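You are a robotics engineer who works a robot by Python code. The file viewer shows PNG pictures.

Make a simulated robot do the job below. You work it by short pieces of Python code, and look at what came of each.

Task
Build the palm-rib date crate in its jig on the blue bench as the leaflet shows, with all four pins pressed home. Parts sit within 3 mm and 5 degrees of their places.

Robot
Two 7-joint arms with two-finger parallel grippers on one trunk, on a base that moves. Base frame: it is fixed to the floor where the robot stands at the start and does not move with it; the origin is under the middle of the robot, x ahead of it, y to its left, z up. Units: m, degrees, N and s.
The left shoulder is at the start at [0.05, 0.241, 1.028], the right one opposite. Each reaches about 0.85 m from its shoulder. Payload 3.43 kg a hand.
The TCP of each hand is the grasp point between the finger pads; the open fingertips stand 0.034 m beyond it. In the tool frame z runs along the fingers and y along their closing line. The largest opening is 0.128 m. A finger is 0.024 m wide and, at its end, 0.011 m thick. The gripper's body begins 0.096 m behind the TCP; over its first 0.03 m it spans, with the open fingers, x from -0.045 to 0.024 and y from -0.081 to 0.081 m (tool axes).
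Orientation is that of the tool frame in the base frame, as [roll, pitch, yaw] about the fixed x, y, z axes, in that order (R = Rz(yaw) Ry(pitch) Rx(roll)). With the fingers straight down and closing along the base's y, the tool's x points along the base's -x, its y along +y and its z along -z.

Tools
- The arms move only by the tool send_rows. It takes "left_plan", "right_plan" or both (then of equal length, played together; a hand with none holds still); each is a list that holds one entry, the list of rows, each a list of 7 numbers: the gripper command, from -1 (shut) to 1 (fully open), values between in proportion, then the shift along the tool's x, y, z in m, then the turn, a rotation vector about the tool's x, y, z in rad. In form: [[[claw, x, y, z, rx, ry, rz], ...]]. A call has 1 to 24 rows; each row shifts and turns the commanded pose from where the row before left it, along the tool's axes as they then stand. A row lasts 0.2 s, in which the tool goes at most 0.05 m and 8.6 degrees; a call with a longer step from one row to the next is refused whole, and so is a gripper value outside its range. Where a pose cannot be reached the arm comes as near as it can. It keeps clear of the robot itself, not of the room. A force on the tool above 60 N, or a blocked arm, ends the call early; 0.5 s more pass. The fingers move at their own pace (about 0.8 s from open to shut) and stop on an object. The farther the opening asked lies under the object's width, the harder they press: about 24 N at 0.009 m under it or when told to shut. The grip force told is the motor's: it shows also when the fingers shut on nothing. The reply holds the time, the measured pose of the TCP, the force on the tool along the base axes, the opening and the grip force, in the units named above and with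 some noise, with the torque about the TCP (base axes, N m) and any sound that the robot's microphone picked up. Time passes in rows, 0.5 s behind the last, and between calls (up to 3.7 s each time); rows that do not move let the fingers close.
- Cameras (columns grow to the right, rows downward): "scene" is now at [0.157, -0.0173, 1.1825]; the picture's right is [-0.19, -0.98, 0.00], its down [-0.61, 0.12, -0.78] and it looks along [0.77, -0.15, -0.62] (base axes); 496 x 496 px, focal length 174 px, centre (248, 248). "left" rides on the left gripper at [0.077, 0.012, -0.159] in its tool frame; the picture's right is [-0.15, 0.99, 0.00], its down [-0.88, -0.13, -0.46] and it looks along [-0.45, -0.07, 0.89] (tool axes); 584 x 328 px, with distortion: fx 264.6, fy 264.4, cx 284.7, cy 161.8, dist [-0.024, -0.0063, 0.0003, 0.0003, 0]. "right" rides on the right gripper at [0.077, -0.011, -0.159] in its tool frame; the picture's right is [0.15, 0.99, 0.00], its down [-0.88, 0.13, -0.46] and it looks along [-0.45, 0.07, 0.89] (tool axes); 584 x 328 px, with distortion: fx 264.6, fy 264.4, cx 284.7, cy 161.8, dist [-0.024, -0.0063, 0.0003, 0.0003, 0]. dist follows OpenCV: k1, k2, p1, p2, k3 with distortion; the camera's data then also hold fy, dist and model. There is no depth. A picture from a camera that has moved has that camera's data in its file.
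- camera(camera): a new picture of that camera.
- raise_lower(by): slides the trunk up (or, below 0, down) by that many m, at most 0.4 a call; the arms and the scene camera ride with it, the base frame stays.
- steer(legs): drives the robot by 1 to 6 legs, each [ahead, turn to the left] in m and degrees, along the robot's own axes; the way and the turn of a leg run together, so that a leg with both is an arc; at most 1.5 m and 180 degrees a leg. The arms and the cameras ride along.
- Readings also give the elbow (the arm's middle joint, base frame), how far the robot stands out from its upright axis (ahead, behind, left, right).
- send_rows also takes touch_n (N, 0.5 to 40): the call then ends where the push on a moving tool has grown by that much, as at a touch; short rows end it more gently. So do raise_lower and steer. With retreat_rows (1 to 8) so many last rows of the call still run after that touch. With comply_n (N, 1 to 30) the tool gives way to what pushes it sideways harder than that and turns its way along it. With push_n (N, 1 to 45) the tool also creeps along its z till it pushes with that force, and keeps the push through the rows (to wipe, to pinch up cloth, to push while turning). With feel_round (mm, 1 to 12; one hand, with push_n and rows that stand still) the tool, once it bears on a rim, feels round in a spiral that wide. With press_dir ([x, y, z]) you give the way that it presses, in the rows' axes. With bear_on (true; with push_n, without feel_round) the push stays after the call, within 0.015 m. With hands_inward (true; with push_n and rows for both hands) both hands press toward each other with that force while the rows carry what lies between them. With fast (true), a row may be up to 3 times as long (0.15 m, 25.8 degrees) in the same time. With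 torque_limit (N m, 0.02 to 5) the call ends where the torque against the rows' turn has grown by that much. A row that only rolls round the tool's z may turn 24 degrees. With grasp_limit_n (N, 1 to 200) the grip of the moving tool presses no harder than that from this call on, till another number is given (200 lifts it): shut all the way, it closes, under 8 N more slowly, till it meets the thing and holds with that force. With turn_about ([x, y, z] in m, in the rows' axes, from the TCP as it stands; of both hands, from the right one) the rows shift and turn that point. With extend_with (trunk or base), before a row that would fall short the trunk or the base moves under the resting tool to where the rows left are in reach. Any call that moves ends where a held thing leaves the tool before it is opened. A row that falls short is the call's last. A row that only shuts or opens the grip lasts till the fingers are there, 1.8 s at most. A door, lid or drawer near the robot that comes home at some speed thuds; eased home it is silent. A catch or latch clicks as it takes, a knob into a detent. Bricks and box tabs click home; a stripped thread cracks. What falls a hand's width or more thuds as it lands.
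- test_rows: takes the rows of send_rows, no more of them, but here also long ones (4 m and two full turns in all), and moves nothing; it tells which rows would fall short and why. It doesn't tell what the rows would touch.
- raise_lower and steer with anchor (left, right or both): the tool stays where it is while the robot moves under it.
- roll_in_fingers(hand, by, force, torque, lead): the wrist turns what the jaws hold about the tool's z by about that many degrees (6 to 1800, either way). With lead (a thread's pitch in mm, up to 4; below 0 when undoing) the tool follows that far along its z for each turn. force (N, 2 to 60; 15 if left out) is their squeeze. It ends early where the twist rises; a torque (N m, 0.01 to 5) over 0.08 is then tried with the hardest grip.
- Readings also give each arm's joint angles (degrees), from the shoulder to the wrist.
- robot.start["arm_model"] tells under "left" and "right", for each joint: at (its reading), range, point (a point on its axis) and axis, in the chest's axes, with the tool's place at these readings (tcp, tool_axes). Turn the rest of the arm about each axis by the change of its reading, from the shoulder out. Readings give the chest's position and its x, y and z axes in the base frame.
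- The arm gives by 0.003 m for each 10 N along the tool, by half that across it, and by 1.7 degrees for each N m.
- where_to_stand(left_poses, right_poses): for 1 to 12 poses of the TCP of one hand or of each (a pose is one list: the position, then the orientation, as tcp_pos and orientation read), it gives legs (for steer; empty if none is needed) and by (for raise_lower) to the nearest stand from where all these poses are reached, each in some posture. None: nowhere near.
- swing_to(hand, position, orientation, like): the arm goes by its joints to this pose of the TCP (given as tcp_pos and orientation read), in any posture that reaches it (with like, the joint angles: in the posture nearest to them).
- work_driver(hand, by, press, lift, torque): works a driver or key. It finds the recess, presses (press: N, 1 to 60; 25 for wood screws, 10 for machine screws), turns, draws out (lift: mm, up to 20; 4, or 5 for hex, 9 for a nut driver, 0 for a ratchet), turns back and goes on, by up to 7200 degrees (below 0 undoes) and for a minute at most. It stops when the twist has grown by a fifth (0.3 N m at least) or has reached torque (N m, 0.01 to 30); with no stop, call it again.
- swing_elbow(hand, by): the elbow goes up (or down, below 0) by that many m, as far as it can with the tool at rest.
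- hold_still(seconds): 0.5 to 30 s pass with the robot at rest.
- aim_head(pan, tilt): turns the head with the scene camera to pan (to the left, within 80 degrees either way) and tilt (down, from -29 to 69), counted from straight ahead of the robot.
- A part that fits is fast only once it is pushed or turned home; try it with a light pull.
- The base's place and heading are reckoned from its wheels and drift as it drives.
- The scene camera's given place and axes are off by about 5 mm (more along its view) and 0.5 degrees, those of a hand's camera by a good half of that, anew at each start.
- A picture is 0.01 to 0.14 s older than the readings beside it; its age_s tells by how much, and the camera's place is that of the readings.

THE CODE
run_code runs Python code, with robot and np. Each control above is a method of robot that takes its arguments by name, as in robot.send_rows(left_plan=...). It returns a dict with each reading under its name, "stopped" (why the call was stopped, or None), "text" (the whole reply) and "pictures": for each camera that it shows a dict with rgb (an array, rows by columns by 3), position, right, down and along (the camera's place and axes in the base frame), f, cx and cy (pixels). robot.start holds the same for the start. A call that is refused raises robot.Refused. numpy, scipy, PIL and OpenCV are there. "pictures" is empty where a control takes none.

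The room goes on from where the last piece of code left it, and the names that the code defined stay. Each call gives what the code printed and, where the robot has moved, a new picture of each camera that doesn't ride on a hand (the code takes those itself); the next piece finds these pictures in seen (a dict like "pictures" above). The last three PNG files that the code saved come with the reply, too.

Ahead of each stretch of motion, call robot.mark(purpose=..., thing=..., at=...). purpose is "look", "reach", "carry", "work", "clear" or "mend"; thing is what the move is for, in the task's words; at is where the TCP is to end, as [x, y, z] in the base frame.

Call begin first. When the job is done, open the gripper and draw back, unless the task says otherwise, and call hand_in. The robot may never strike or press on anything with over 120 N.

Request:
begin()

```text
The code runs in /workdir/runs/start0.
t: 0.0
left_tcp_pos: [0.4403, 0.0142, 1.1122]
left_orientation: [-180.0, 0.0, -179.9]
left_force: [-0.4, -1.1, 0.5]
left_wrist_torque: [0.01, 0.0, -0.02]
left_finger_gap: 0.1279
left_gripper_force: 0.0
left_joint angles: [126.0, 4.0, -83.4, 57.7, 117.9, -115.2, 62.3]
left_elbow: [0.2971, 0.2433, 1.2147]
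right_tcp_pos: [0.3665, -0.3522, 1.0717]
right_orientation: [179.9, 0.0, 179.9]
right_force: [-0.2, -0.3, -0.3]
right_wrist_torque: [-0.02, 0.03, 0.0]
right_finger_gap: 0.1278
right_gripper_force: 0.0
right_joint angles: [-10.2, 129.9, 35.1, 96.1, -47.5, 102.7, -152.6]
right_elbow: [0.1041, -0.4683, 1.2298]
trunk travel left (down, up): [-0.199, 0.202]
robot x, y, heading: [-0.003, -0.0005, 0.1]
stands out: [0.486, 0.28, 0.309, 0.545]
chest position: [0.0006, -0.0003, 1.0279]
chest axes: [[1.0, 0.0, 0.0], [0.0, 1.0, 0.0], [0.0, 0.0, 1.0]]
head pan, tilt: [-11.2, 38.6]
at 0 s; pictures: scene
```

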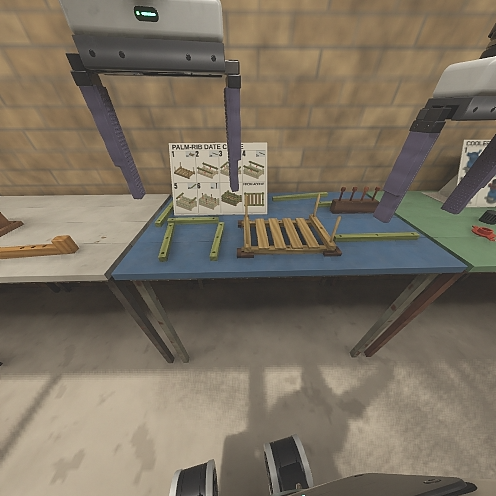

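```python
from PIL import Image
import cv2, json
print(robot.start.keys())
print(robot.start['arm_model'])
def save(p,name,s=1,box=None):
    im=Image.fromarray(p['rgb'] if isinstance(p,dict) else p)
    if box: im=im.crop(box)
    if s!=1: im=im.resize((int(im.width*s),int(im.height*s)),Image.LANCZOS)
    im.save(name)
S=robot.camera(camera='scene')
print(S['text'])
s0=S['pictures']['scene']
print({k:v for k,v in s0.items() if k!='rgb'})
l0=robot.camera(camera='left')['pictures']['left']
r0=robot.camera(camera='right')['pictures']['right']
print({k:v for k,v in l0.items() if k!='rgb'})
save(s0,'s.png',4,(130,130,440,290))
save(l0,'l.png',2);save(r0,'r.png',2)
```

```text
dict_keys(['stopped', 'text', 't', 'left_tcp_pos', 'left_orientation', 'left_force', 'left_wrist_torque', 'left_finger_gap', 'left_gripper_force', 'left_joint angles', 'left_elbow', 'right_tcp_pos', 'right_orientation', 'right_force', 'right_wrist_torque', 'right_finger_gap', 'right_gripper_force', 'right_joint angles', 'right_elbow', 'trunk travel left (down, up)', 'robot x, y, heading', 'stands out', 'chest position', 'chest axes', 'head pan, tilt', 'pictures', 'arm_model'])
{'left': {'at': [125.98, 3.99, -83.39, 57.73, 117.93, -115.17, 62.3], 'range': [[-66.0, 170.0], [-23.0, 147.0], [-147.0, 147.0], [2.0, 144.0], [-164.0, 164.0], [-115.0, 115.0], [-172.0, 172.0]], 'point': [[0.05, 0.1768, 0.0], [0.05, 0.2412, 0.0], [0.1251, 0.2476, 0.0545], [0.3, 0.2429, 0.1844], [0.3542, 0.1778, 0.2337], [0.4401, 0.0144, 0.3206], [0.4402, 0.0144, 0.2656]], 'axis': [[0.0, -1.0, 0.0], [-0.5875, 0.0, 0.8092], [-0.8072, -0.0696, -0.5861], [0.5901, -0.1148, -0.7991], [-0.4211, 0.8007, -0.426], [-0.885, -0.4657, -0.0005], [-0.0008, 0.0005, 1.0]], 'slides': [False, False, False, False, False, False, False], 'tcp': [0.4403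, 0.0143, 0.0846], 'tool_axes': [[-1.0, -0.001, -0.0008], [-0.001, 1.0, -0.0005], [0.0008, -0.0005, -1.0]]}, 'right': {'at': [-10.2, 129.91, 35.08, 96.1, -47.54, 102.72, -152.58], 'range': [[-66.0, 170.0], [-23.0, 147.0], [-147.0, 147.0], [2.0, 144.0], [-164.0, 164.0], [-115.0, 115.0], [-172.0, 172.0]], 'point': [[0.05, -0.1767, 0.0], [0.05, -0.2411, 0.0], [0.0606, -0.3125, 0.0587], [0.1029, -0.4716, 0.2015], [0.1902, -0.443, 0.2358], [0.367, -0.3516, 0.2807], [0.367, -0.3516, 0.2257]], 'axis': [[0.0, -1.0, 0.0], [-0.9842, 0.0, 0.1772], [0.1136, -0.7671, 0.6314], [-0.4544, 0.525, 0.7197], [0.8664, 0.4481, 0.2201], [-0.4594, 0.8882, 0.0], [0.0, 0.0, -1.0]], 'slides': [False, False, False, False, False, False, False], 'tcp': [0.367, -0.3516, 0.0447], 'tool_axes': [[-1.0, 0.0012, 0.0], [0.0012, 1.0, 0.0], [0.0, 0.0, -1.0]]}}
taken
{'position': array([ 0.157 , -0.0173,  1.1825]), 'right': array([-0.1942, -0.981 ,  0.    ]), 'down': array([-0.6126,  0.1213, -0.781 ]), 'along': array([ 0.7661, -0.1517, -0.6245]), 'f': 174.5, 'cx': 248.0, 'cy': 248.0, 'age_s': 0.021}
{'position': array([0.3623, 0.0246, 1.2714]), 'right': array([ 1.469e-01,  9.892e-01, -9.000e-04]), 'down': array([ 0.8806, -0.1303,  0.4556]), 'along': array([ 0.4506, -0.0678, -0.8901]), 'f': 264.6, 'cx': 284.7, 'cy': 161.8, 'fy': 264.4, 'dist': array([-0.024 , -0.0063,  0.0003,  0.0003,  0.    ]), 'model': 'radial', 'age_s': 0.023}
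at 0 s; pictures: s.png, l.png, r.png
```

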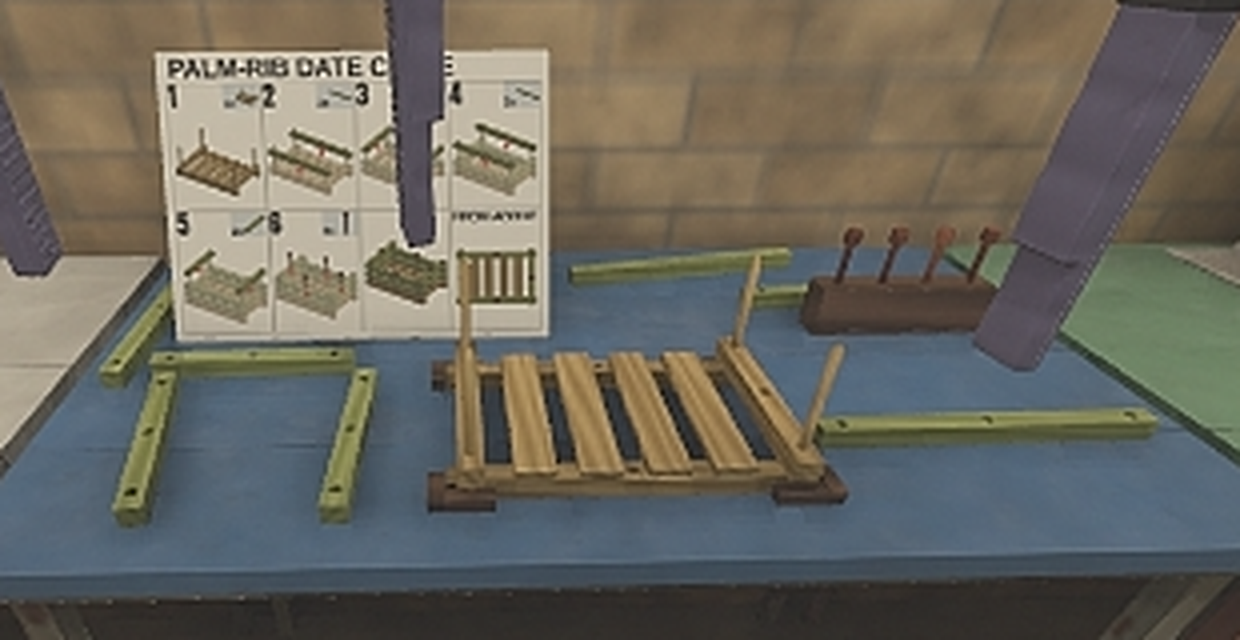

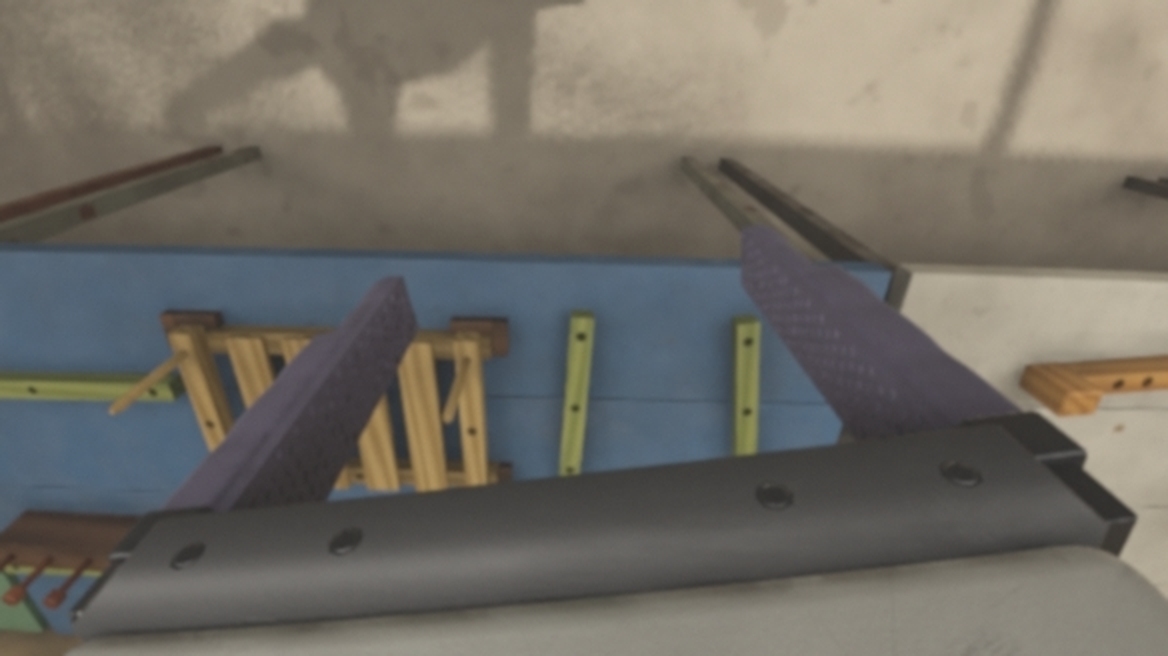

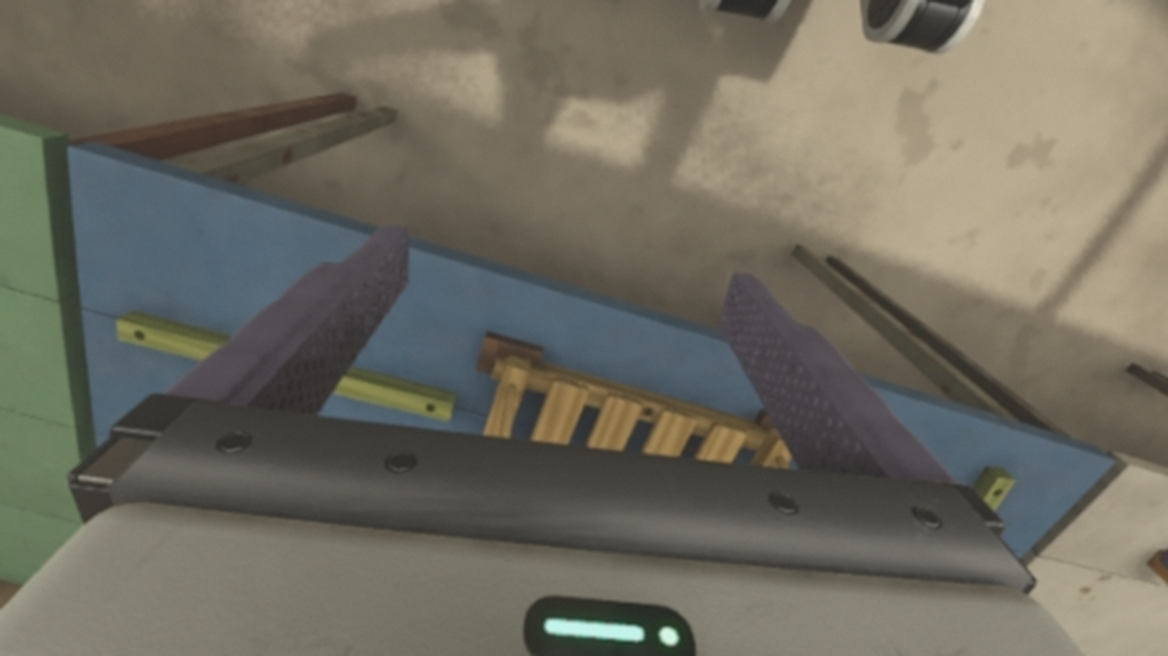

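```python
from scipy.spatial.transform import Rotation as Rot
def ray(p,uv):
    u,v=uv
    if 'dist' in p:
        K=np.array([[p['f'],0,p['cx']],[0,p['fy'],p['cy']],[0,0,1]])
        x,y=cv2.undistortPoints(np.array([[[u,v]]],float),K,np.array(p['dist']))[0,0]
    else:
        x=(u-p['cx'])/p['f'];y=(v-p['cy'])/p['f']
    d=np.array(p['along'])+x*np.array(p['right'])+y*np.array(p['down'])
    return np.array(p['position']),d/np.linalg.norm(d)
def onz(p,uv,z):
    o,d=ray(p,uv);return o+d*(z-o[2])/d[2]
def proj(p,P):
    P=np.atleast_2d(np.array(P,float))-np.array(p['position'])
    x=P@np.array(p['right']);y=P@np.array(p['down']);z=P@np.array(p['along'])
    x=x/z;y=y/z
    if 'dist' in p:
        k1,k2,p1,p2,k3=p['dist'];r2=x*x+y*y
        s=1+k1*r2+k2*r2*r2+k3*r2**3
        x,y=x*s+2*p1*x*y+p2*(r2+2*x*x),y*s+p1*(r2+2*y*y)+2*p2*x*y
    return np.stack([p['cx']+p['f']*x,p['cy']+p.get('fy',p['f'])*y],1)
def tri(obs):
    A=np.zeros((3,3));b=np.zeros(3)
    rs=[ray(p,uv) for p,uv in obs]
    for o,d in rs:
        M=np.eye(3)-np.outer(d,d);A+=M;b+=M@o
    X=np.linalg.solve(A,b)
    return X,[round(float(np.linalg.norm(np.cross(X-o,d))),4) for o,d in rs]
np.set_printoptions(precision=4,suppress=True)
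def sc(u,v): return (130+u/4,130+v/4)
print(tri([(s0,sc(132,492)),(l0,(749/2,342/2)),(r0,(997/2,491/2))]))
print(tri([(s0,sc(132,492)),(l0,(749/2,342/2))]))
print(tri([(s0,sc(337,490)),(l0,(581/2,337/2)),(r0,(997/2,491/2))]))
print(tri([(s0,sc(1130,415)),(r0,(139/2,334/2))]))
print(tri([(s0,sc(842,424)),(r0,(431/2,407/2))]))
print(tri([(s0,sc(839,346)),(l0,(112/2,411/2))]))
def avg(cam,n=8):
    ps=[robot.camera(camera=cam)['pictures'][cam] for i in range(n)]
    p=dict(ps[-1]);p['rgb']=np.clip(np.mean([q['rgb'].astype(float) for q in ps],0).round(),0,255).astype(np.uint8)
    return p
import time
t=time.time()
s1=avg('scene',8); print(time.time()-t)
save(s1,'s.png',10,(162,135,277,222))
print(robot.camera(camera='scene').keys())
```

```text
(array([0.6443, 0.1689, 0.8062]), [0.0049, 0.0037, 0.0022])
(array([0.6406, 0.1674, 0.8119]), [0.0041, 0.0041])
(array([0.5389, 0.008 , 0.9096]), [0.0313, 0.0174, 0.0188])
(array([ 0.5615, -0.7108,  0.8246]), [0.0003, 0.0003])
(array([ 0.6062, -0.4503,  0.8191]), [0.0001, 0.0001])
(array([ 0.557 , -0.3746,  0.9338]), [0.0016, 0.0016])
2.907747268676758
dict_keys(['stopped', 'text', 'taken', 'pictures'])
at 0 s; pictures: s.png
```

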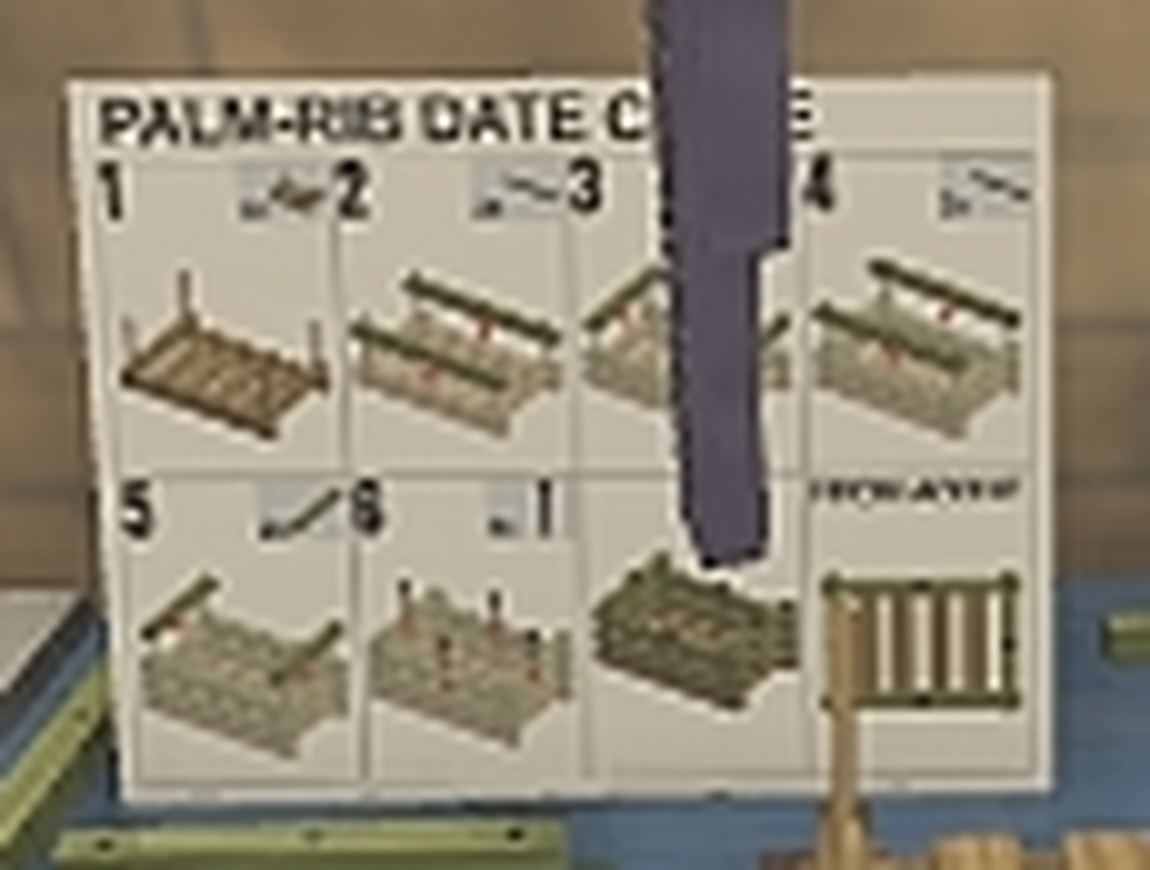

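```python
def ortho(p,z,x0,x1,y0,y1,res=0.001,grid=0.1):
    xs=np.arange(x1,x0,-res);ys=np.arange(y1,y0,-res)
    Y,X=np.meshgrid(ys,xs)
    P=np.stack([X.ravel(),Y.ravel(),np.full(X.size,z)],1)
    uv=proj(p,P).astype(np.float32)
    dep=(P-np.array(p['position']))@np.array(p['along'])
    uv[dep<0.02]=-100
    im=cv2.remap(p['rgb'],uv[:,0].reshape(X.shape),uv[:,1].reshape(X.shape),cv2.INTER_CUBIC)
    if grid:
        for x in np.arange(np.ceil(x0/grid)*grid,x1,grid):
            r=int(round((x1-x)/res));cv2.line(im,(0,r),(12,r),(255,255,0),1);cv2.putText(im,'%.2f'%x,(14,r+4),0,0.4,(255,255,0))
            for y in np.arange(np.ceil(y0/grid)*grid,y1,grid):
                c=int(round((y1-y)/res));cv2.circle(im,(c,r),1,(255,0,0),-1)
        for y in np.arange(np.ceil(y0/grid)*grid,y1,grid):
            c=int(round((y1-y)/res));cv2.line(im,(c,0),(c,12),(255,255,0),1);cv2.putText(im,'%.2f'%y,(c-15,24),0,0.4,(255,255,0))
    return im
save(ortho(s1,0.815,0.4,1.4,-1.0,0.4,0.001),'o.png')
save(s1,'s.png',8,(260,175,430,275))
save(s1,'s2.png',8,(130,175,290,275))
```

```text
at 0 s; pictures: o.png, s.png, s2.png
```

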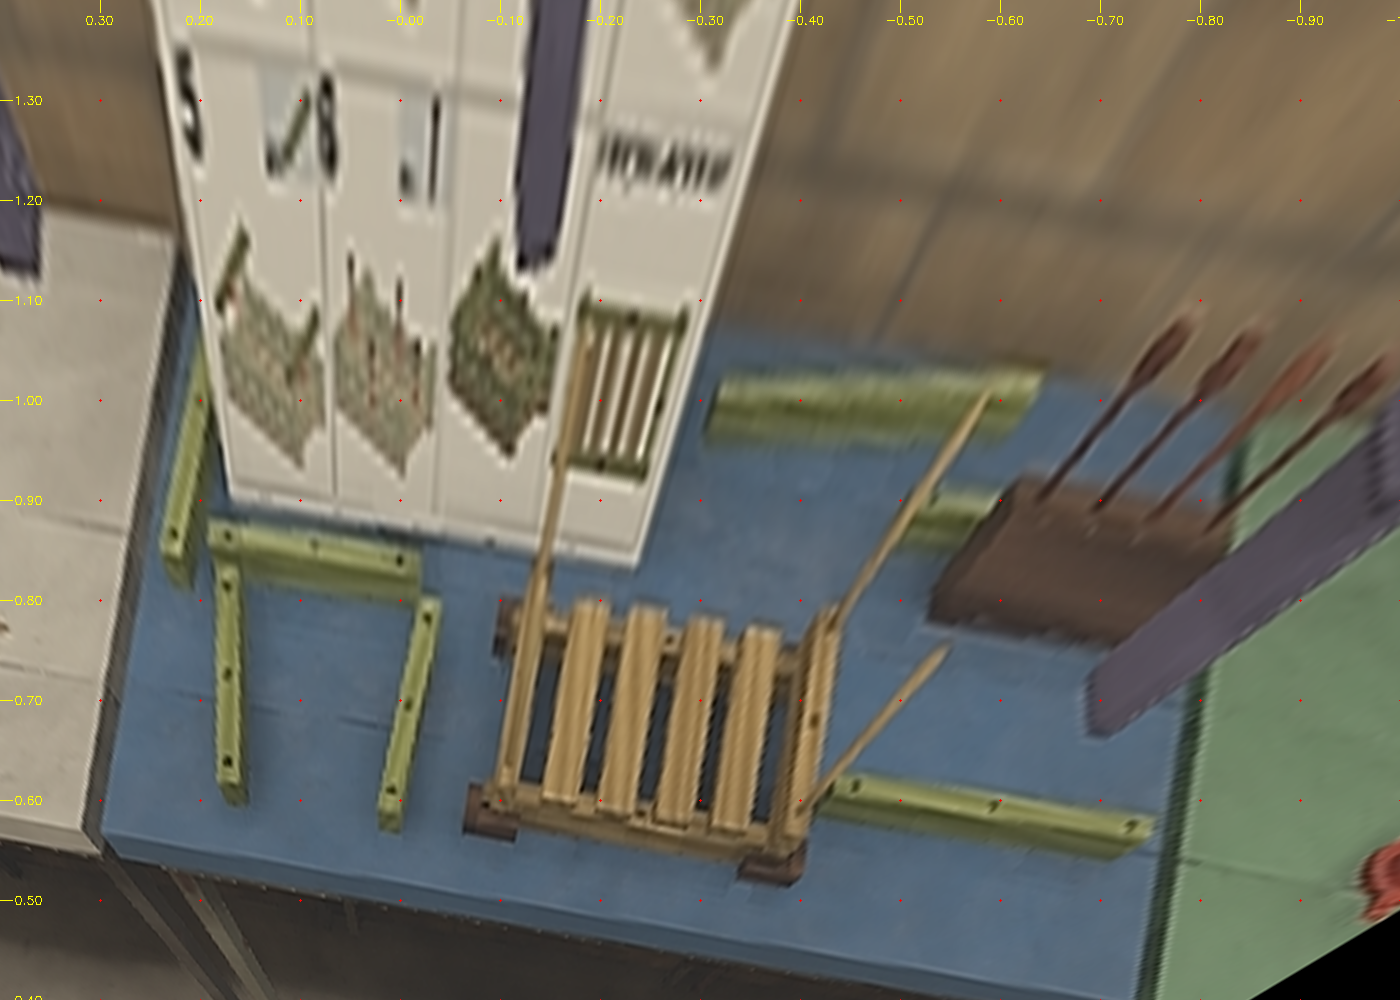

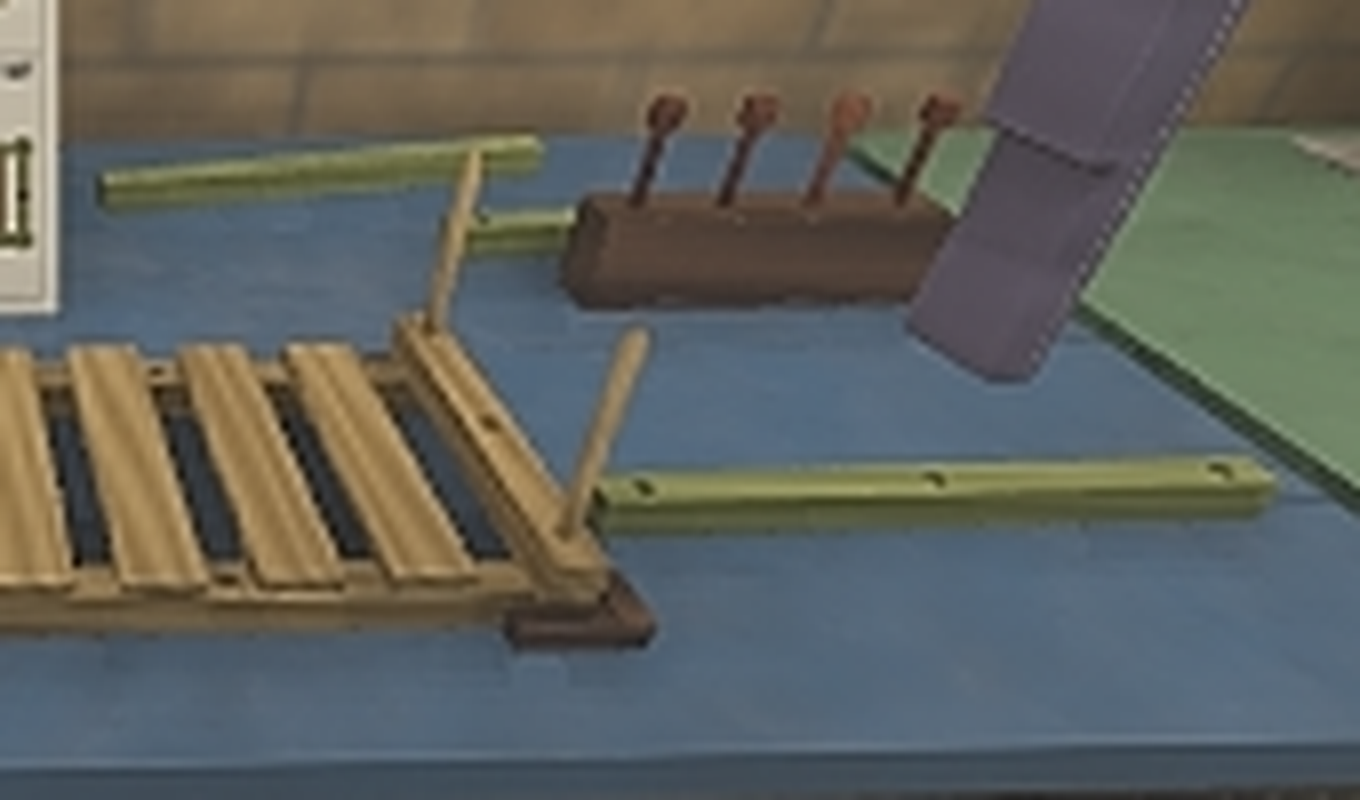

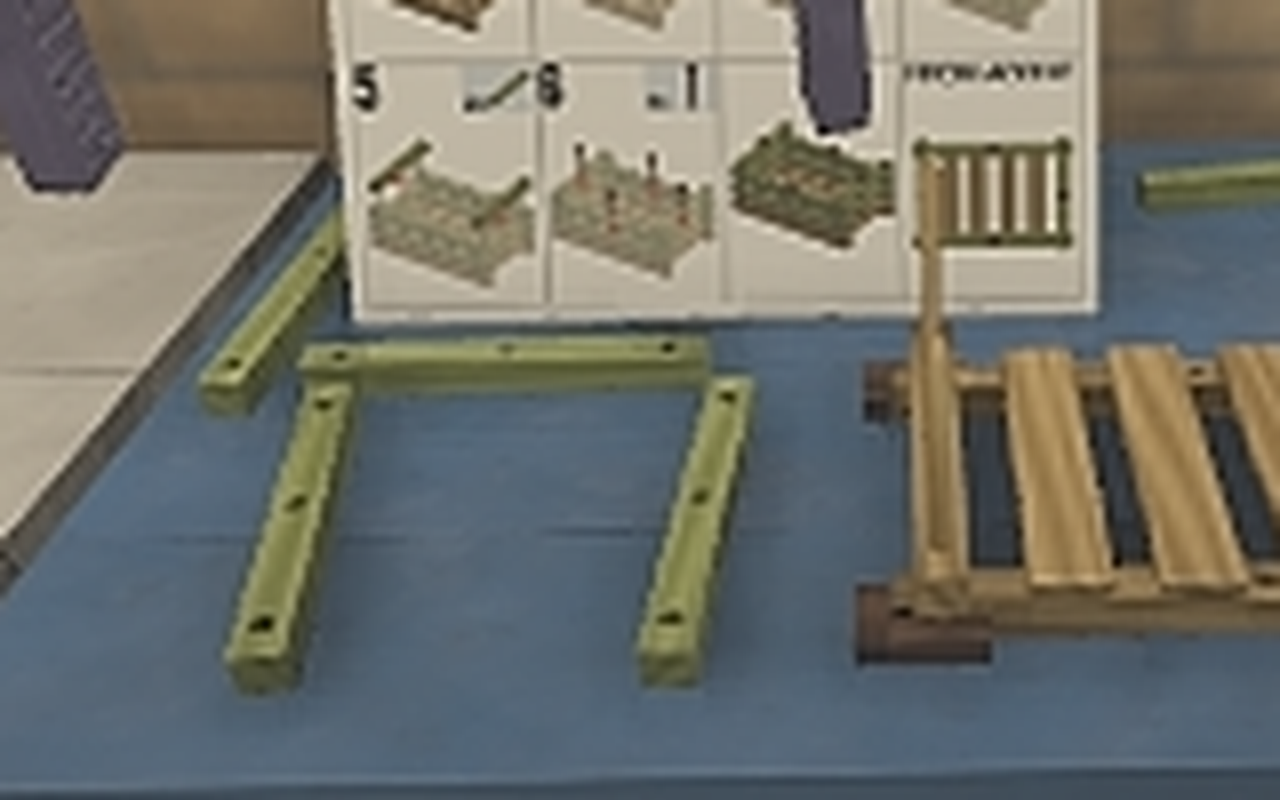

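```python
for z in (0.79,0.80):
    a=onz(s1,(112.5,274.5),z);b=onz(s1,(468,266.5),z);print(a,b,np.degrees(np.arctan2(a[0]-b[0],a[1]-b[1])))
    print(' back',onz(s1,(172,194),z),onz(s1,(364,192),z))
print('leaflet',onz(s1,(174.3,215),0.795),onz(s1,(267.2,214),0.795))
print('wheels',onz(s1,(195,465),0.1),onz(s1,(283,440),0.1))
print(tri([(s1,(112.5,274.5)),(l0,(893/2,272/2)),(r0,(1112/2,462/2))]))
for nm,pose in dict(far=[1.0,-0.47,0.83,180,0,-85],farleft=[1.0,0.2,0.83,180,0,168],behind=[1.02,-0.05,0.83,180,0,-100],blk=[0.88,-0.6,0.83,180,0,-100]).items():
    for h in ('left','right'):
        try:
            r=robot.where_to_stand(**{h+'_poses':[pose]});print(nm,h,r['text'])
        except Exception as e: print(nm,h,e)
```

```text
[0.5922 0.3147 0.79  ] [ 0.4102 -0.7807  0.79  ] 9.430753253669337
 back [1.2236 0.2267 0.79  ] [ 1.0322 -0.9021  0.79  ]
[0.5811 0.3062 0.8   ] [ 0.4038 -0.7612  0.8   ] 9.430753253669335
 back [1.1964 0.2205 0.8   ] [ 1.0099 -0.8795  0.8   ]
leaflet [0.9404 0.1775 0.795 ] [ 0.8659 -0.2497  0.795 ]
wheels [0.1999 0.1842 0.1   ] [ 0.1957 -0.1741  0.1   ]
(array([0.6047, 0.3211, 0.7772]), [0.0033, 0.003, 0.0021])
far left legs: [[0.0, -45.0], [0.4243, 0.0], [0.0, -45.0]]
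by: 0.0
far right legs: [[0.0, -36.9], [0.375, 0.0], [0.0, 96.9]]
by: 0.0
farleft left legs: [[0.3, 0.0], [0.0, -60.0]]
by: 0.0
farleft right legs: [[0.0, 26.6], [0.3354, 0.0], [0.0, 33.4]]
by: 0.0
behind left legs: [[0.0, -14.0], [0.3092, 0.0], [0.0, -46.0]]
by: 0.0
behind right legs: [[0.3, 0.0], [0.0, 60.0]]
by: 0.0
blk left legs: [[0.0, -63.4], [0.5031, 0.0], [0.0, 3.4]]
by: 0.0
blk right legs: [[0.0, -26.6], [0.3354, 0.0], [0.0, 56.6]]
by: 0.0
at 0 s; pictures: scene
```

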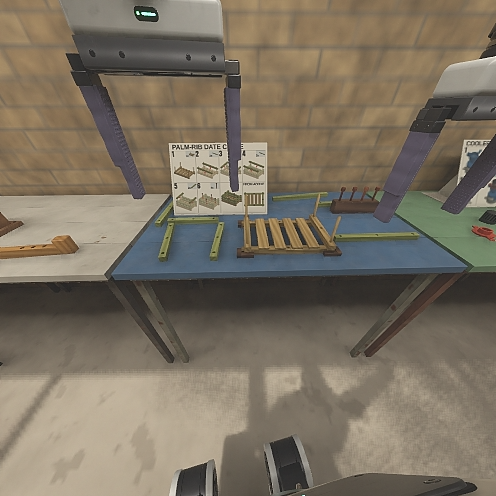

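```python
robot.mark(purpose='look',thing='crate parts on the blue bench',at=[0.44,0.014,1.282])
R=robot.raise_lower(by=0.17);print(R['text'])
s2=avg('scene',6);l2=avg('left',4);r2=avg('right',4)
print({k:v for k,v in s2.items() if k!='rgb'})
save(s2,'s.png',4,(110,160,460,330))
save(ortho(s2,0.81,0.4,1.4,-1.0,0.4,0.001),'o.png')
```

```text
t: 2.6
left_tcp_pos: [0.4402, 0.0141, 1.2818]
left_orientation: [-180.0, 0.0, -179.9]
left_force: [0.1, -0.3, 0.6]
left_wrist_torque: [0.0, 0.0, 0.02]
left_finger_gap: 0.1279
left_gripper_force: 0.0
left_joint angles: [126.0, 4.0, -83.4, 57.8, 118.0, -115.1, 62.4]
left_elbow: [0.3006, 0.2422, 1.3795]
right_tcp_pos: [0.3665, -0.3517, 1.242]
right_orientation: [179.9, 0.0, 179.9]
right_force: [0.4, 0.6, 0.3]
right_wrist_torque: [-0.02, 0.0, 0.03]
right_finger_gap: 0.1278
right_gripper_force: 0.0
right_joint angles: [-10.1, 130.0, 34.9, 96.1, -47.5, 102.6, -152.6]
right_elbow: [0.104, -0.4695, 1.4017]
trunk travel left (down, up): [-0.369, 0.032]
robot x, y, heading: [-0.003, -0.0005, 0.1]
stands out: [0.486, 0.28, 0.309, 0.545]
chest position: [0.0003, -0.0, 1.1976]
chest axes: [[1.0, 0.0, -0.0001], [0.0, 1.0, 0.0001], [0.0001, -0.0001, 1.0]]
head pan, tilt: [-11.2, 38.7]
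{'position': array([ 0.1571, -0.0173,  1.3519]), 'right': array([-0.1942, -0.981 ,  0.    ]), 'down': array([-0.6127,  0.1214, -0.7809]), 'along': array([ 0.766 , -0.1517, -0.6247]), 'f': 174.5, 'cx': 248.0, 'cy': 248.0, 'age_s': 0.038}
at 3 s; pictures: scene, s.png, o.png
```

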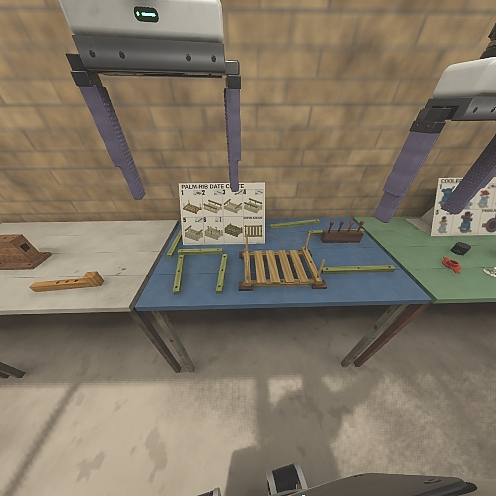

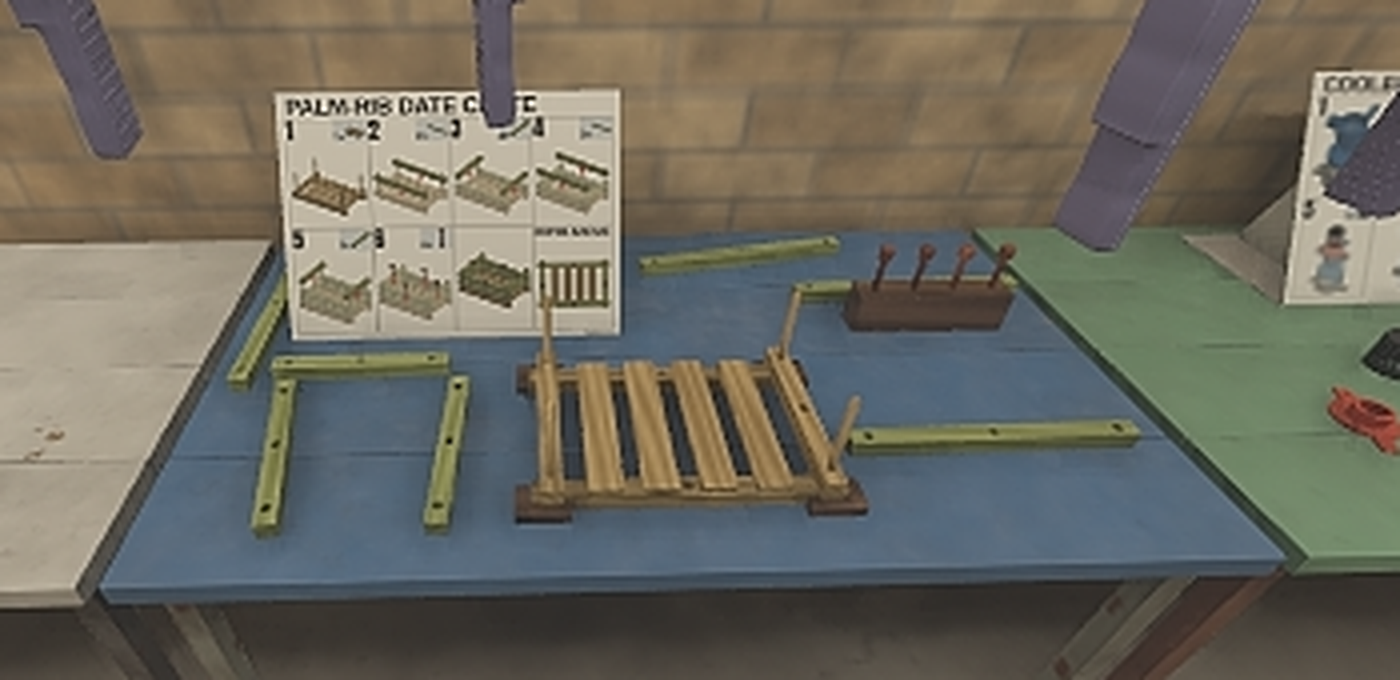

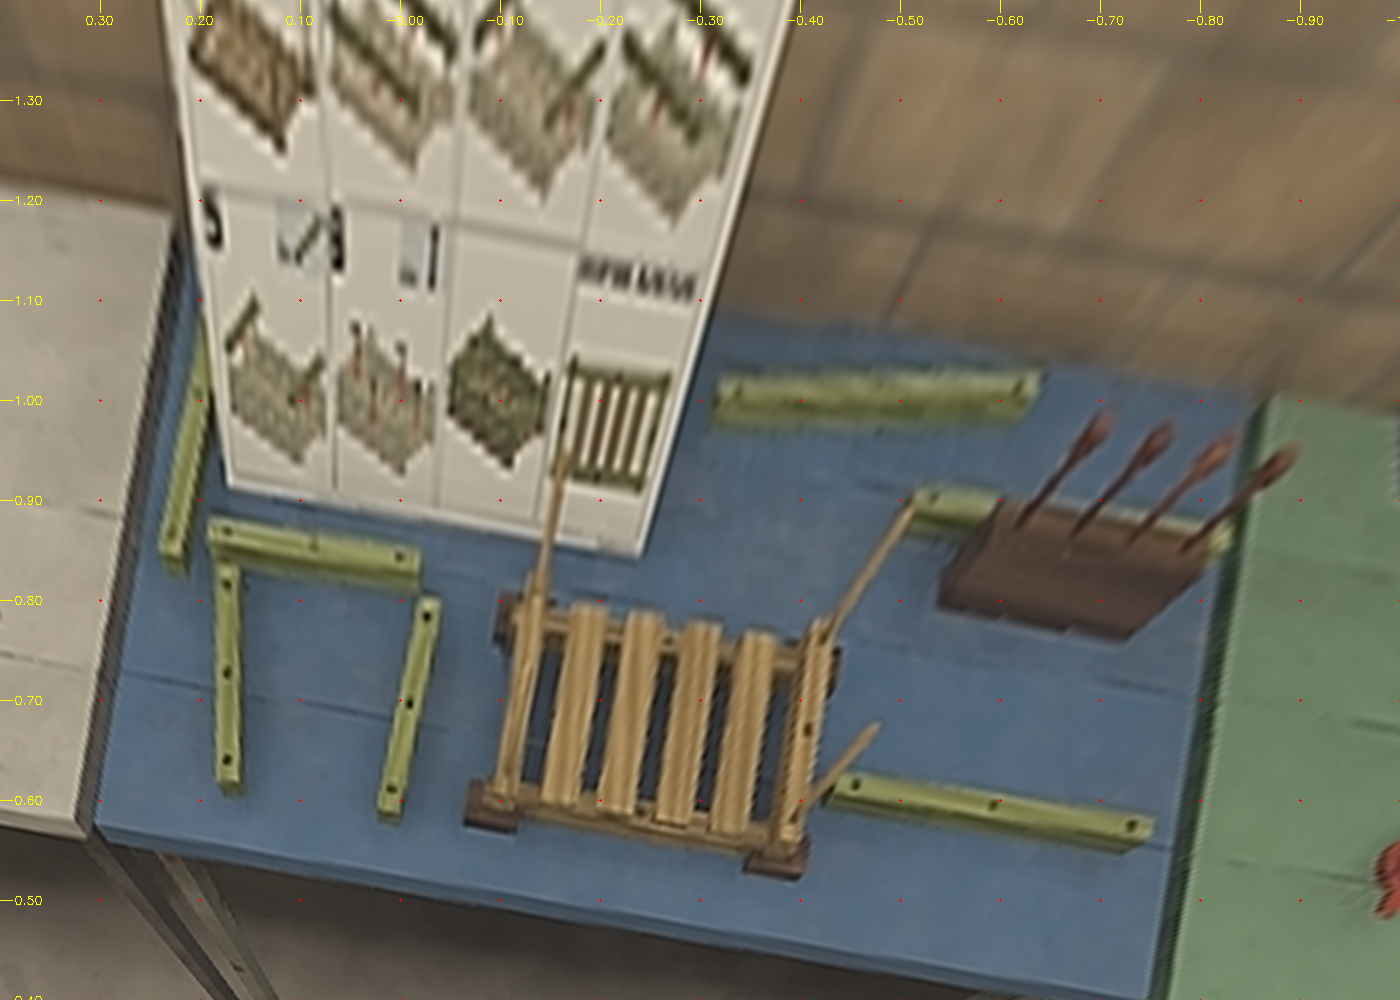

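```python
save(s2,'s.png',3,(0,150,496,420))
def sc2(u,v): return (110+u/4-0.5,160+v/4-0.5)
def sc1(u,v): return (130+u/4-0.5,130+v/4-0.5)
th=np.radians(-9.43)
def bench(P):
    P=np.array(P);u=P[0]*np.cos(th)+P[1]*np.sin(th);v=-P[0]*np.sin(th)+P[1]*np.cos(th)
    return np.array([u-0.533,v+0.148,P[2]])
for nm,a,b in [('lf TL',(154,53),(274,93)),('lf TR',(549,50),(621,89)),('lf BL',(177,340),(294,340)),('lf BR',(549,336),(621,334)),('pin1',(854,237),(887,252)),('pin4',(990,236),(1007,251)),('postNR',(839,346),(856,398)),('postFR',(757,256),(797,292)),('A near',(132,492),(267,508)),('E mid',(988,420),(993,432)),('blkBL',(812,334),(852,331))]:
    X,e=tri([(s1,sc1(*a)),(s2,sc2(*b))]);print(nm,X,bench(X),e)
save(s2,'s2.png',10,(175,178,270,250))
save(l2,'l.png',2)
```

```text
lf TL [1.0739 0.1508 1.0676] [0.5016 0.4727 1.0676] [0.0003, 0.0003]
lf TR [ 1.002  -0.2682  1.069 ] [0.4994 0.0476 1.069 ] [0.0007, 0.0007]
lf BL [0.9093 0.1705 0.8132] [0.336  0.4651 0.8132] [0.0009, 0.0009]
lf BR [ 0.85   -0.2427  0.8064] [0.3453 0.0479 0.8064] [0.0005, 0.0005]
pin1 [ 0.8191 -0.571   0.9087] [ 0.3686 -0.2811  0.9087] [0.0004, 0.0004]
pin4 [ 0.7919 -0.7183  0.909 ] [ 0.3659 -0.4309  0.909 ] [0.0002, 0.0002]
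postNR [ 0.5527 -0.367   0.9374] [ 0.0724 -0.1235  0.9374] [0.0001, 0.0001]
postFR [ 0.7139 -0.3898  0.9412] [ 0.2351 -0.1196  0.9412] [0.0002, 0.0002]
A near [0.6287 0.1677 0.8229] [0.0598 0.4165 0.8229] [0.0002, 0.0002]
E mid [ 0.582  -0.5761  0.8255] [ 0.1355 -0.3249  0.8255] [0.0007, 0.0007]
blkBL [ 0.7991 -0.5425  0.8048] [ 0.3442 -0.2562  0.8048] [0.0006, 0.0006]
at 3 s; pictures: s.png, s2.png, l.png
```

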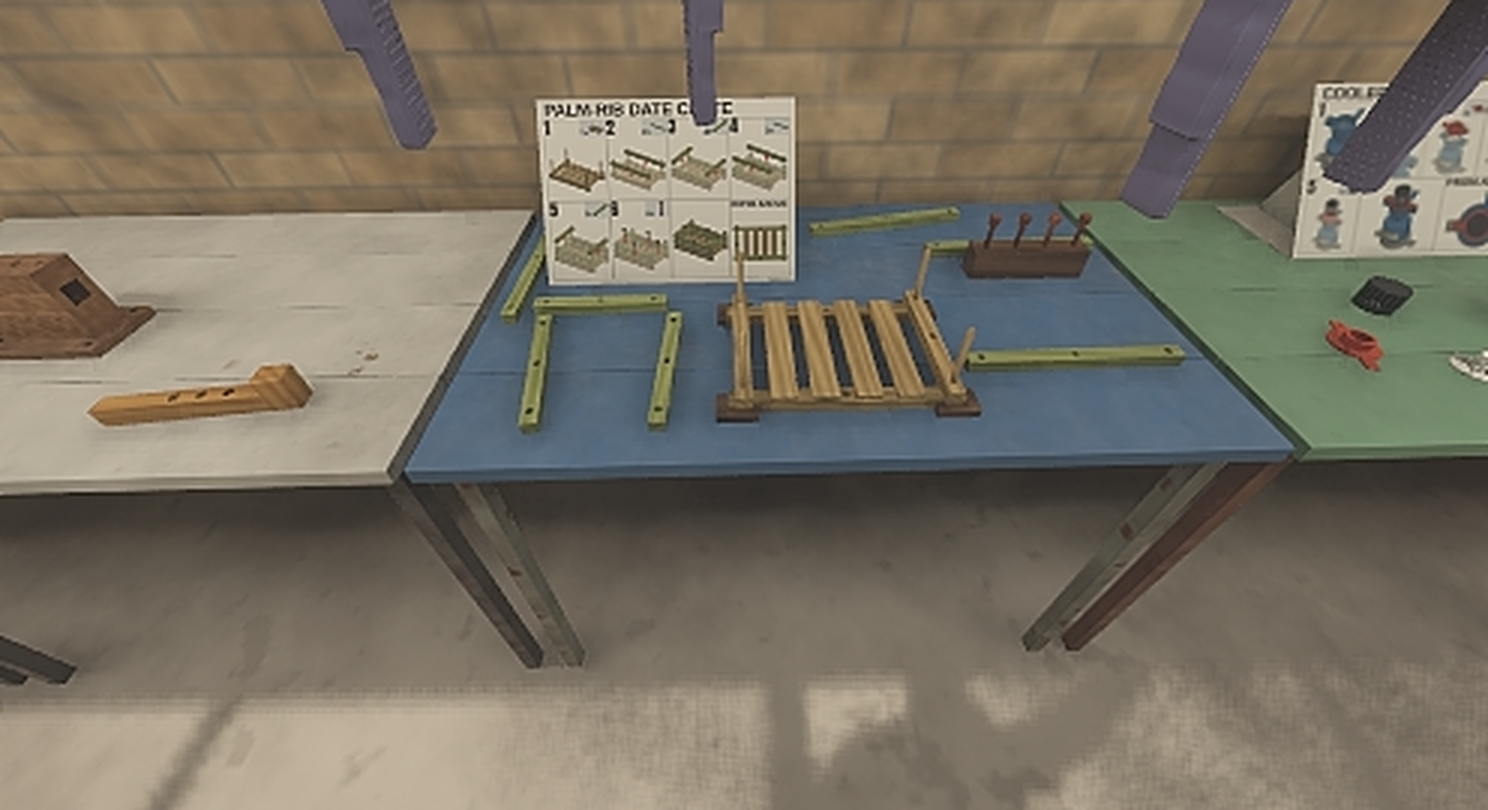

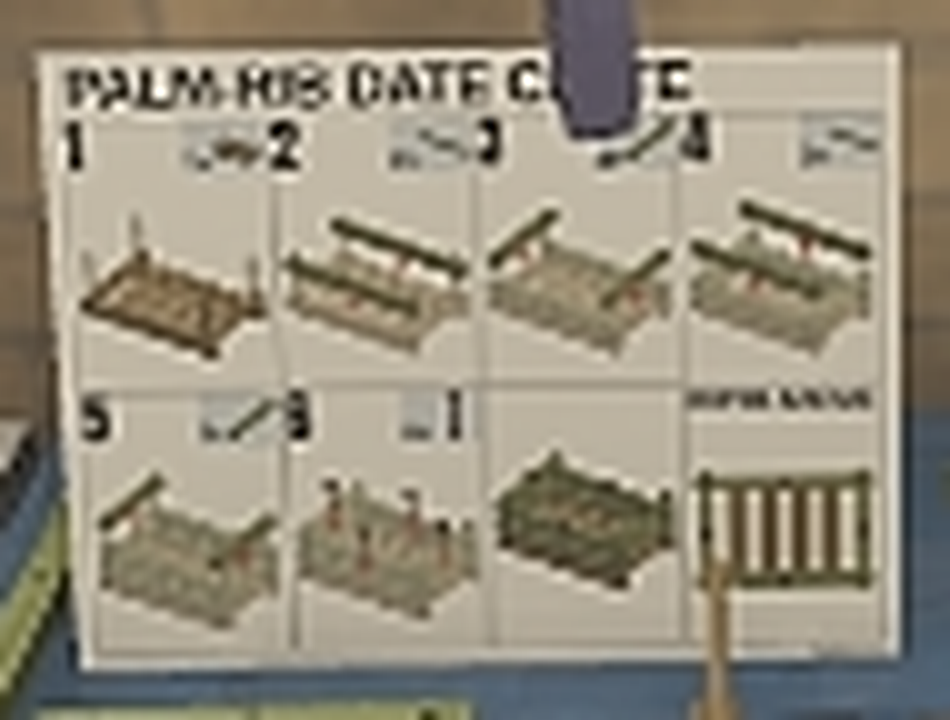

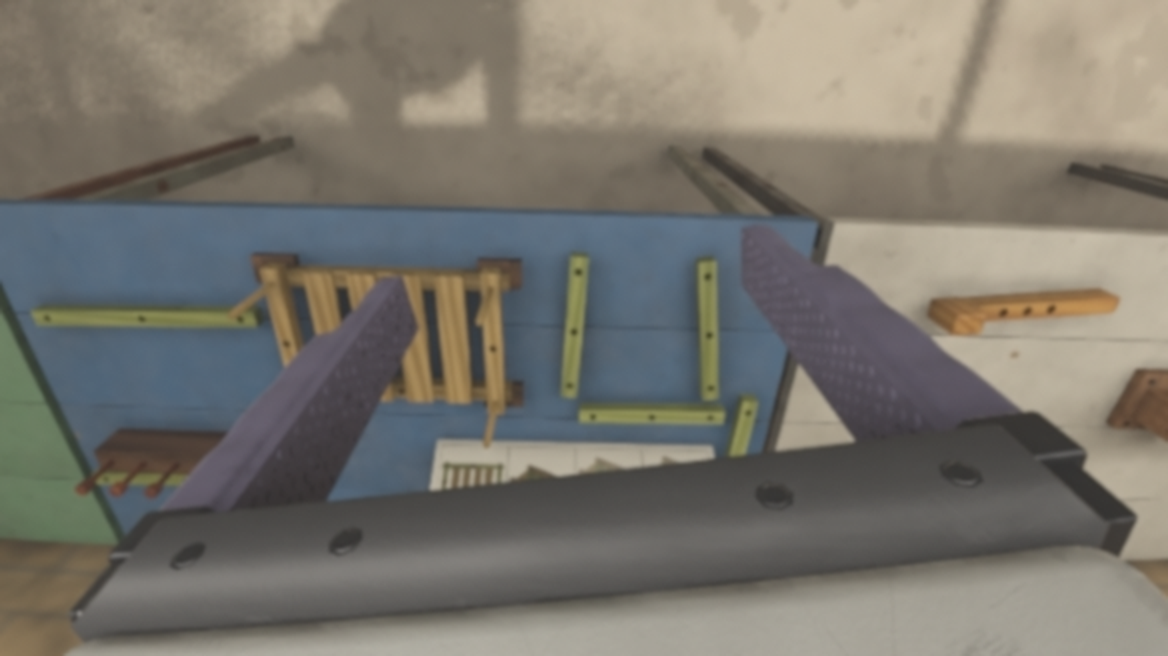

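```python
def world(u,v,z):
    a=u+0.533;b=v-0.148
    return np.array([a*np.cos(th)-b*np.sin(th),a*np.sin(th)+b*np.cos(th),z])
def endlegs(legs,x=-0.003,y=-0.0005,h=0.1):
    h=np.radians(h)
    for a,t in legs:
        t=np.radians(t)
        if abs(t)<1e-9: x+=a*np.cos(h);y+=a*np.sin(h)
        else:
            r=a/t;x+=r*(np.sin(h+t)-np.sin(h));y-=r*(np.cos(h+t)-np.cos(h))
        h+=t
    return x,y,np.degrees(h)
for u in (0.55,0.6,0.65,0.7):
    r=robot.where_to_stand(right_poses=[list(world(u,-0.15,1.0))+[180,0,-85]])
    if r.get('legs') is not None:
        x,y,h=endlegs(r['legs']);print(u,bench([x,y,0]),h+9.43,r['by'])
    else: print(u,r['text'])
for u in (0.3,0.35,0.4,0.45,0.5):
    r=robot.where_to_stand(right_poses=[list(world(u,-0.24,1.0))+[180,0,170]],left_poses=[list(world(u,0.24,1.0))+[180,0,170]])
    if r.get('legs') is not None:
        x,y,h=endlegs(r['legs']);print('both',u,bench([x,y,0]),h+9.43,r['by'])
    else: print(u,r['text'])
save(r2,'r.png',2)
```

```text
0.55 [-0.2153  0.0486  0.    ] 39.53 0.0
0.6 legs: None
by: None
0.65 legs: None
by: None
0.7 legs: None
by: None
both 0.3 [-0.2029 -0.0254  0.    ] 9.53 0.0
both 0.35 [-0.1537  0.1352  0.    ] -5.470000000000002 0.0
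both 0.4 [-0.1537  0.1352  0.    ] -5.470000000000002 0.0
0.45 legs: None
by: None
0.5 legs: None
by: None
at 3 s; pictures: scene, r.png
```

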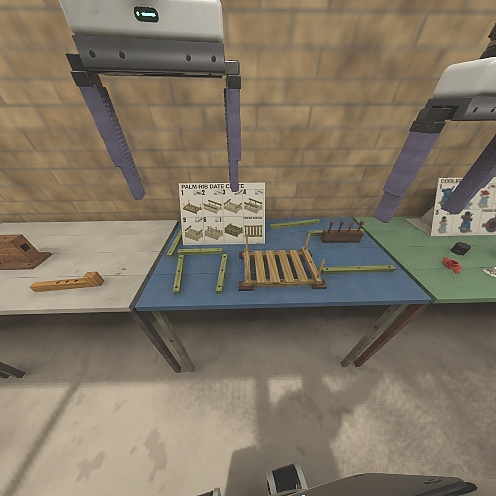

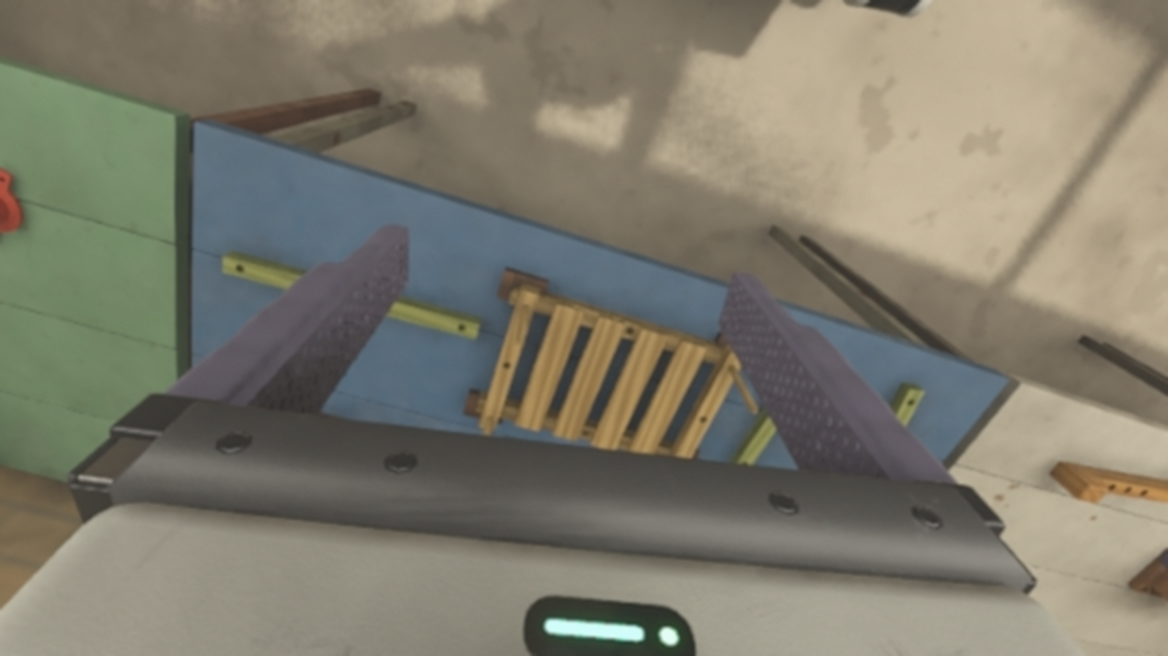

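```python
t=time.time()
for v in (-0.3,-0.15,0.0,0.15):
  for u in (0.40,0.44,0.48):
    r=robot.where_to_stand(right_poses=[list(world(u,v-0.24,0.93))+[180,0,170]],left_poses=[list(world(u,v+0.24,0.93))+[180,0,170]])
    if r.get('legs') is not None:
        x,y,h=endlegs(r['legs']);print('both',u,v,bench([x,y,0]),round(h+9.43),r['by'])
    else: print(u,v,'none')
print(time.time()-t)
for u in (0.56,0.58,0.6,0.62):
    r=robot.where_to_stand(right_poses=[list(world(u,-0.1,0.86))+[180,0,-99]])
    if r.get('legs') is not None:
        x,y,h=endlegs(r['legs']);print(u,bench([x,y,0]),round(h+9.43),r['by'])
    else: print(u,'none')
print(time.time()-t)
```

```text
both 0.4 -0.3 [-0.1655 -0.247   0.    ] -5 0.0
both 0.44 -0.3 [-0.1655 -0.247   0.    ] -5 0.0
0.48 -0.3 none
both 0.4 -0.15 [-0.1777 -0.1729  0.    ] 10 0.0
0.44 -0.15 none
0.48 -0.15 none
both 0.4 0.0 [-0.1537  0.1352  0.    ] -5 0.0
both 0.44 0.0 [-0.1537  0.1352  0.    ] -5 0.0
0.48 0.0 none
both 0.4 0.15 [-0.1537  0.1352  0.    ] -5 0.0
both 0.44 0.15 [-0.1537  0.1352  0.    ] -5 0.0
0.48 0.15 none
5.975732088088989
0.56 [-0.2029 -0.0254  0.    ] 70 -0.2
0.58 [-0.2029 -0.0254  0.    ] 70 -0.2
0.6 [-0.2029 -0.0254  0.    ] 70 -0.2
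0.62 none
8.1644606590271
at 3 s; pictures: scene
```

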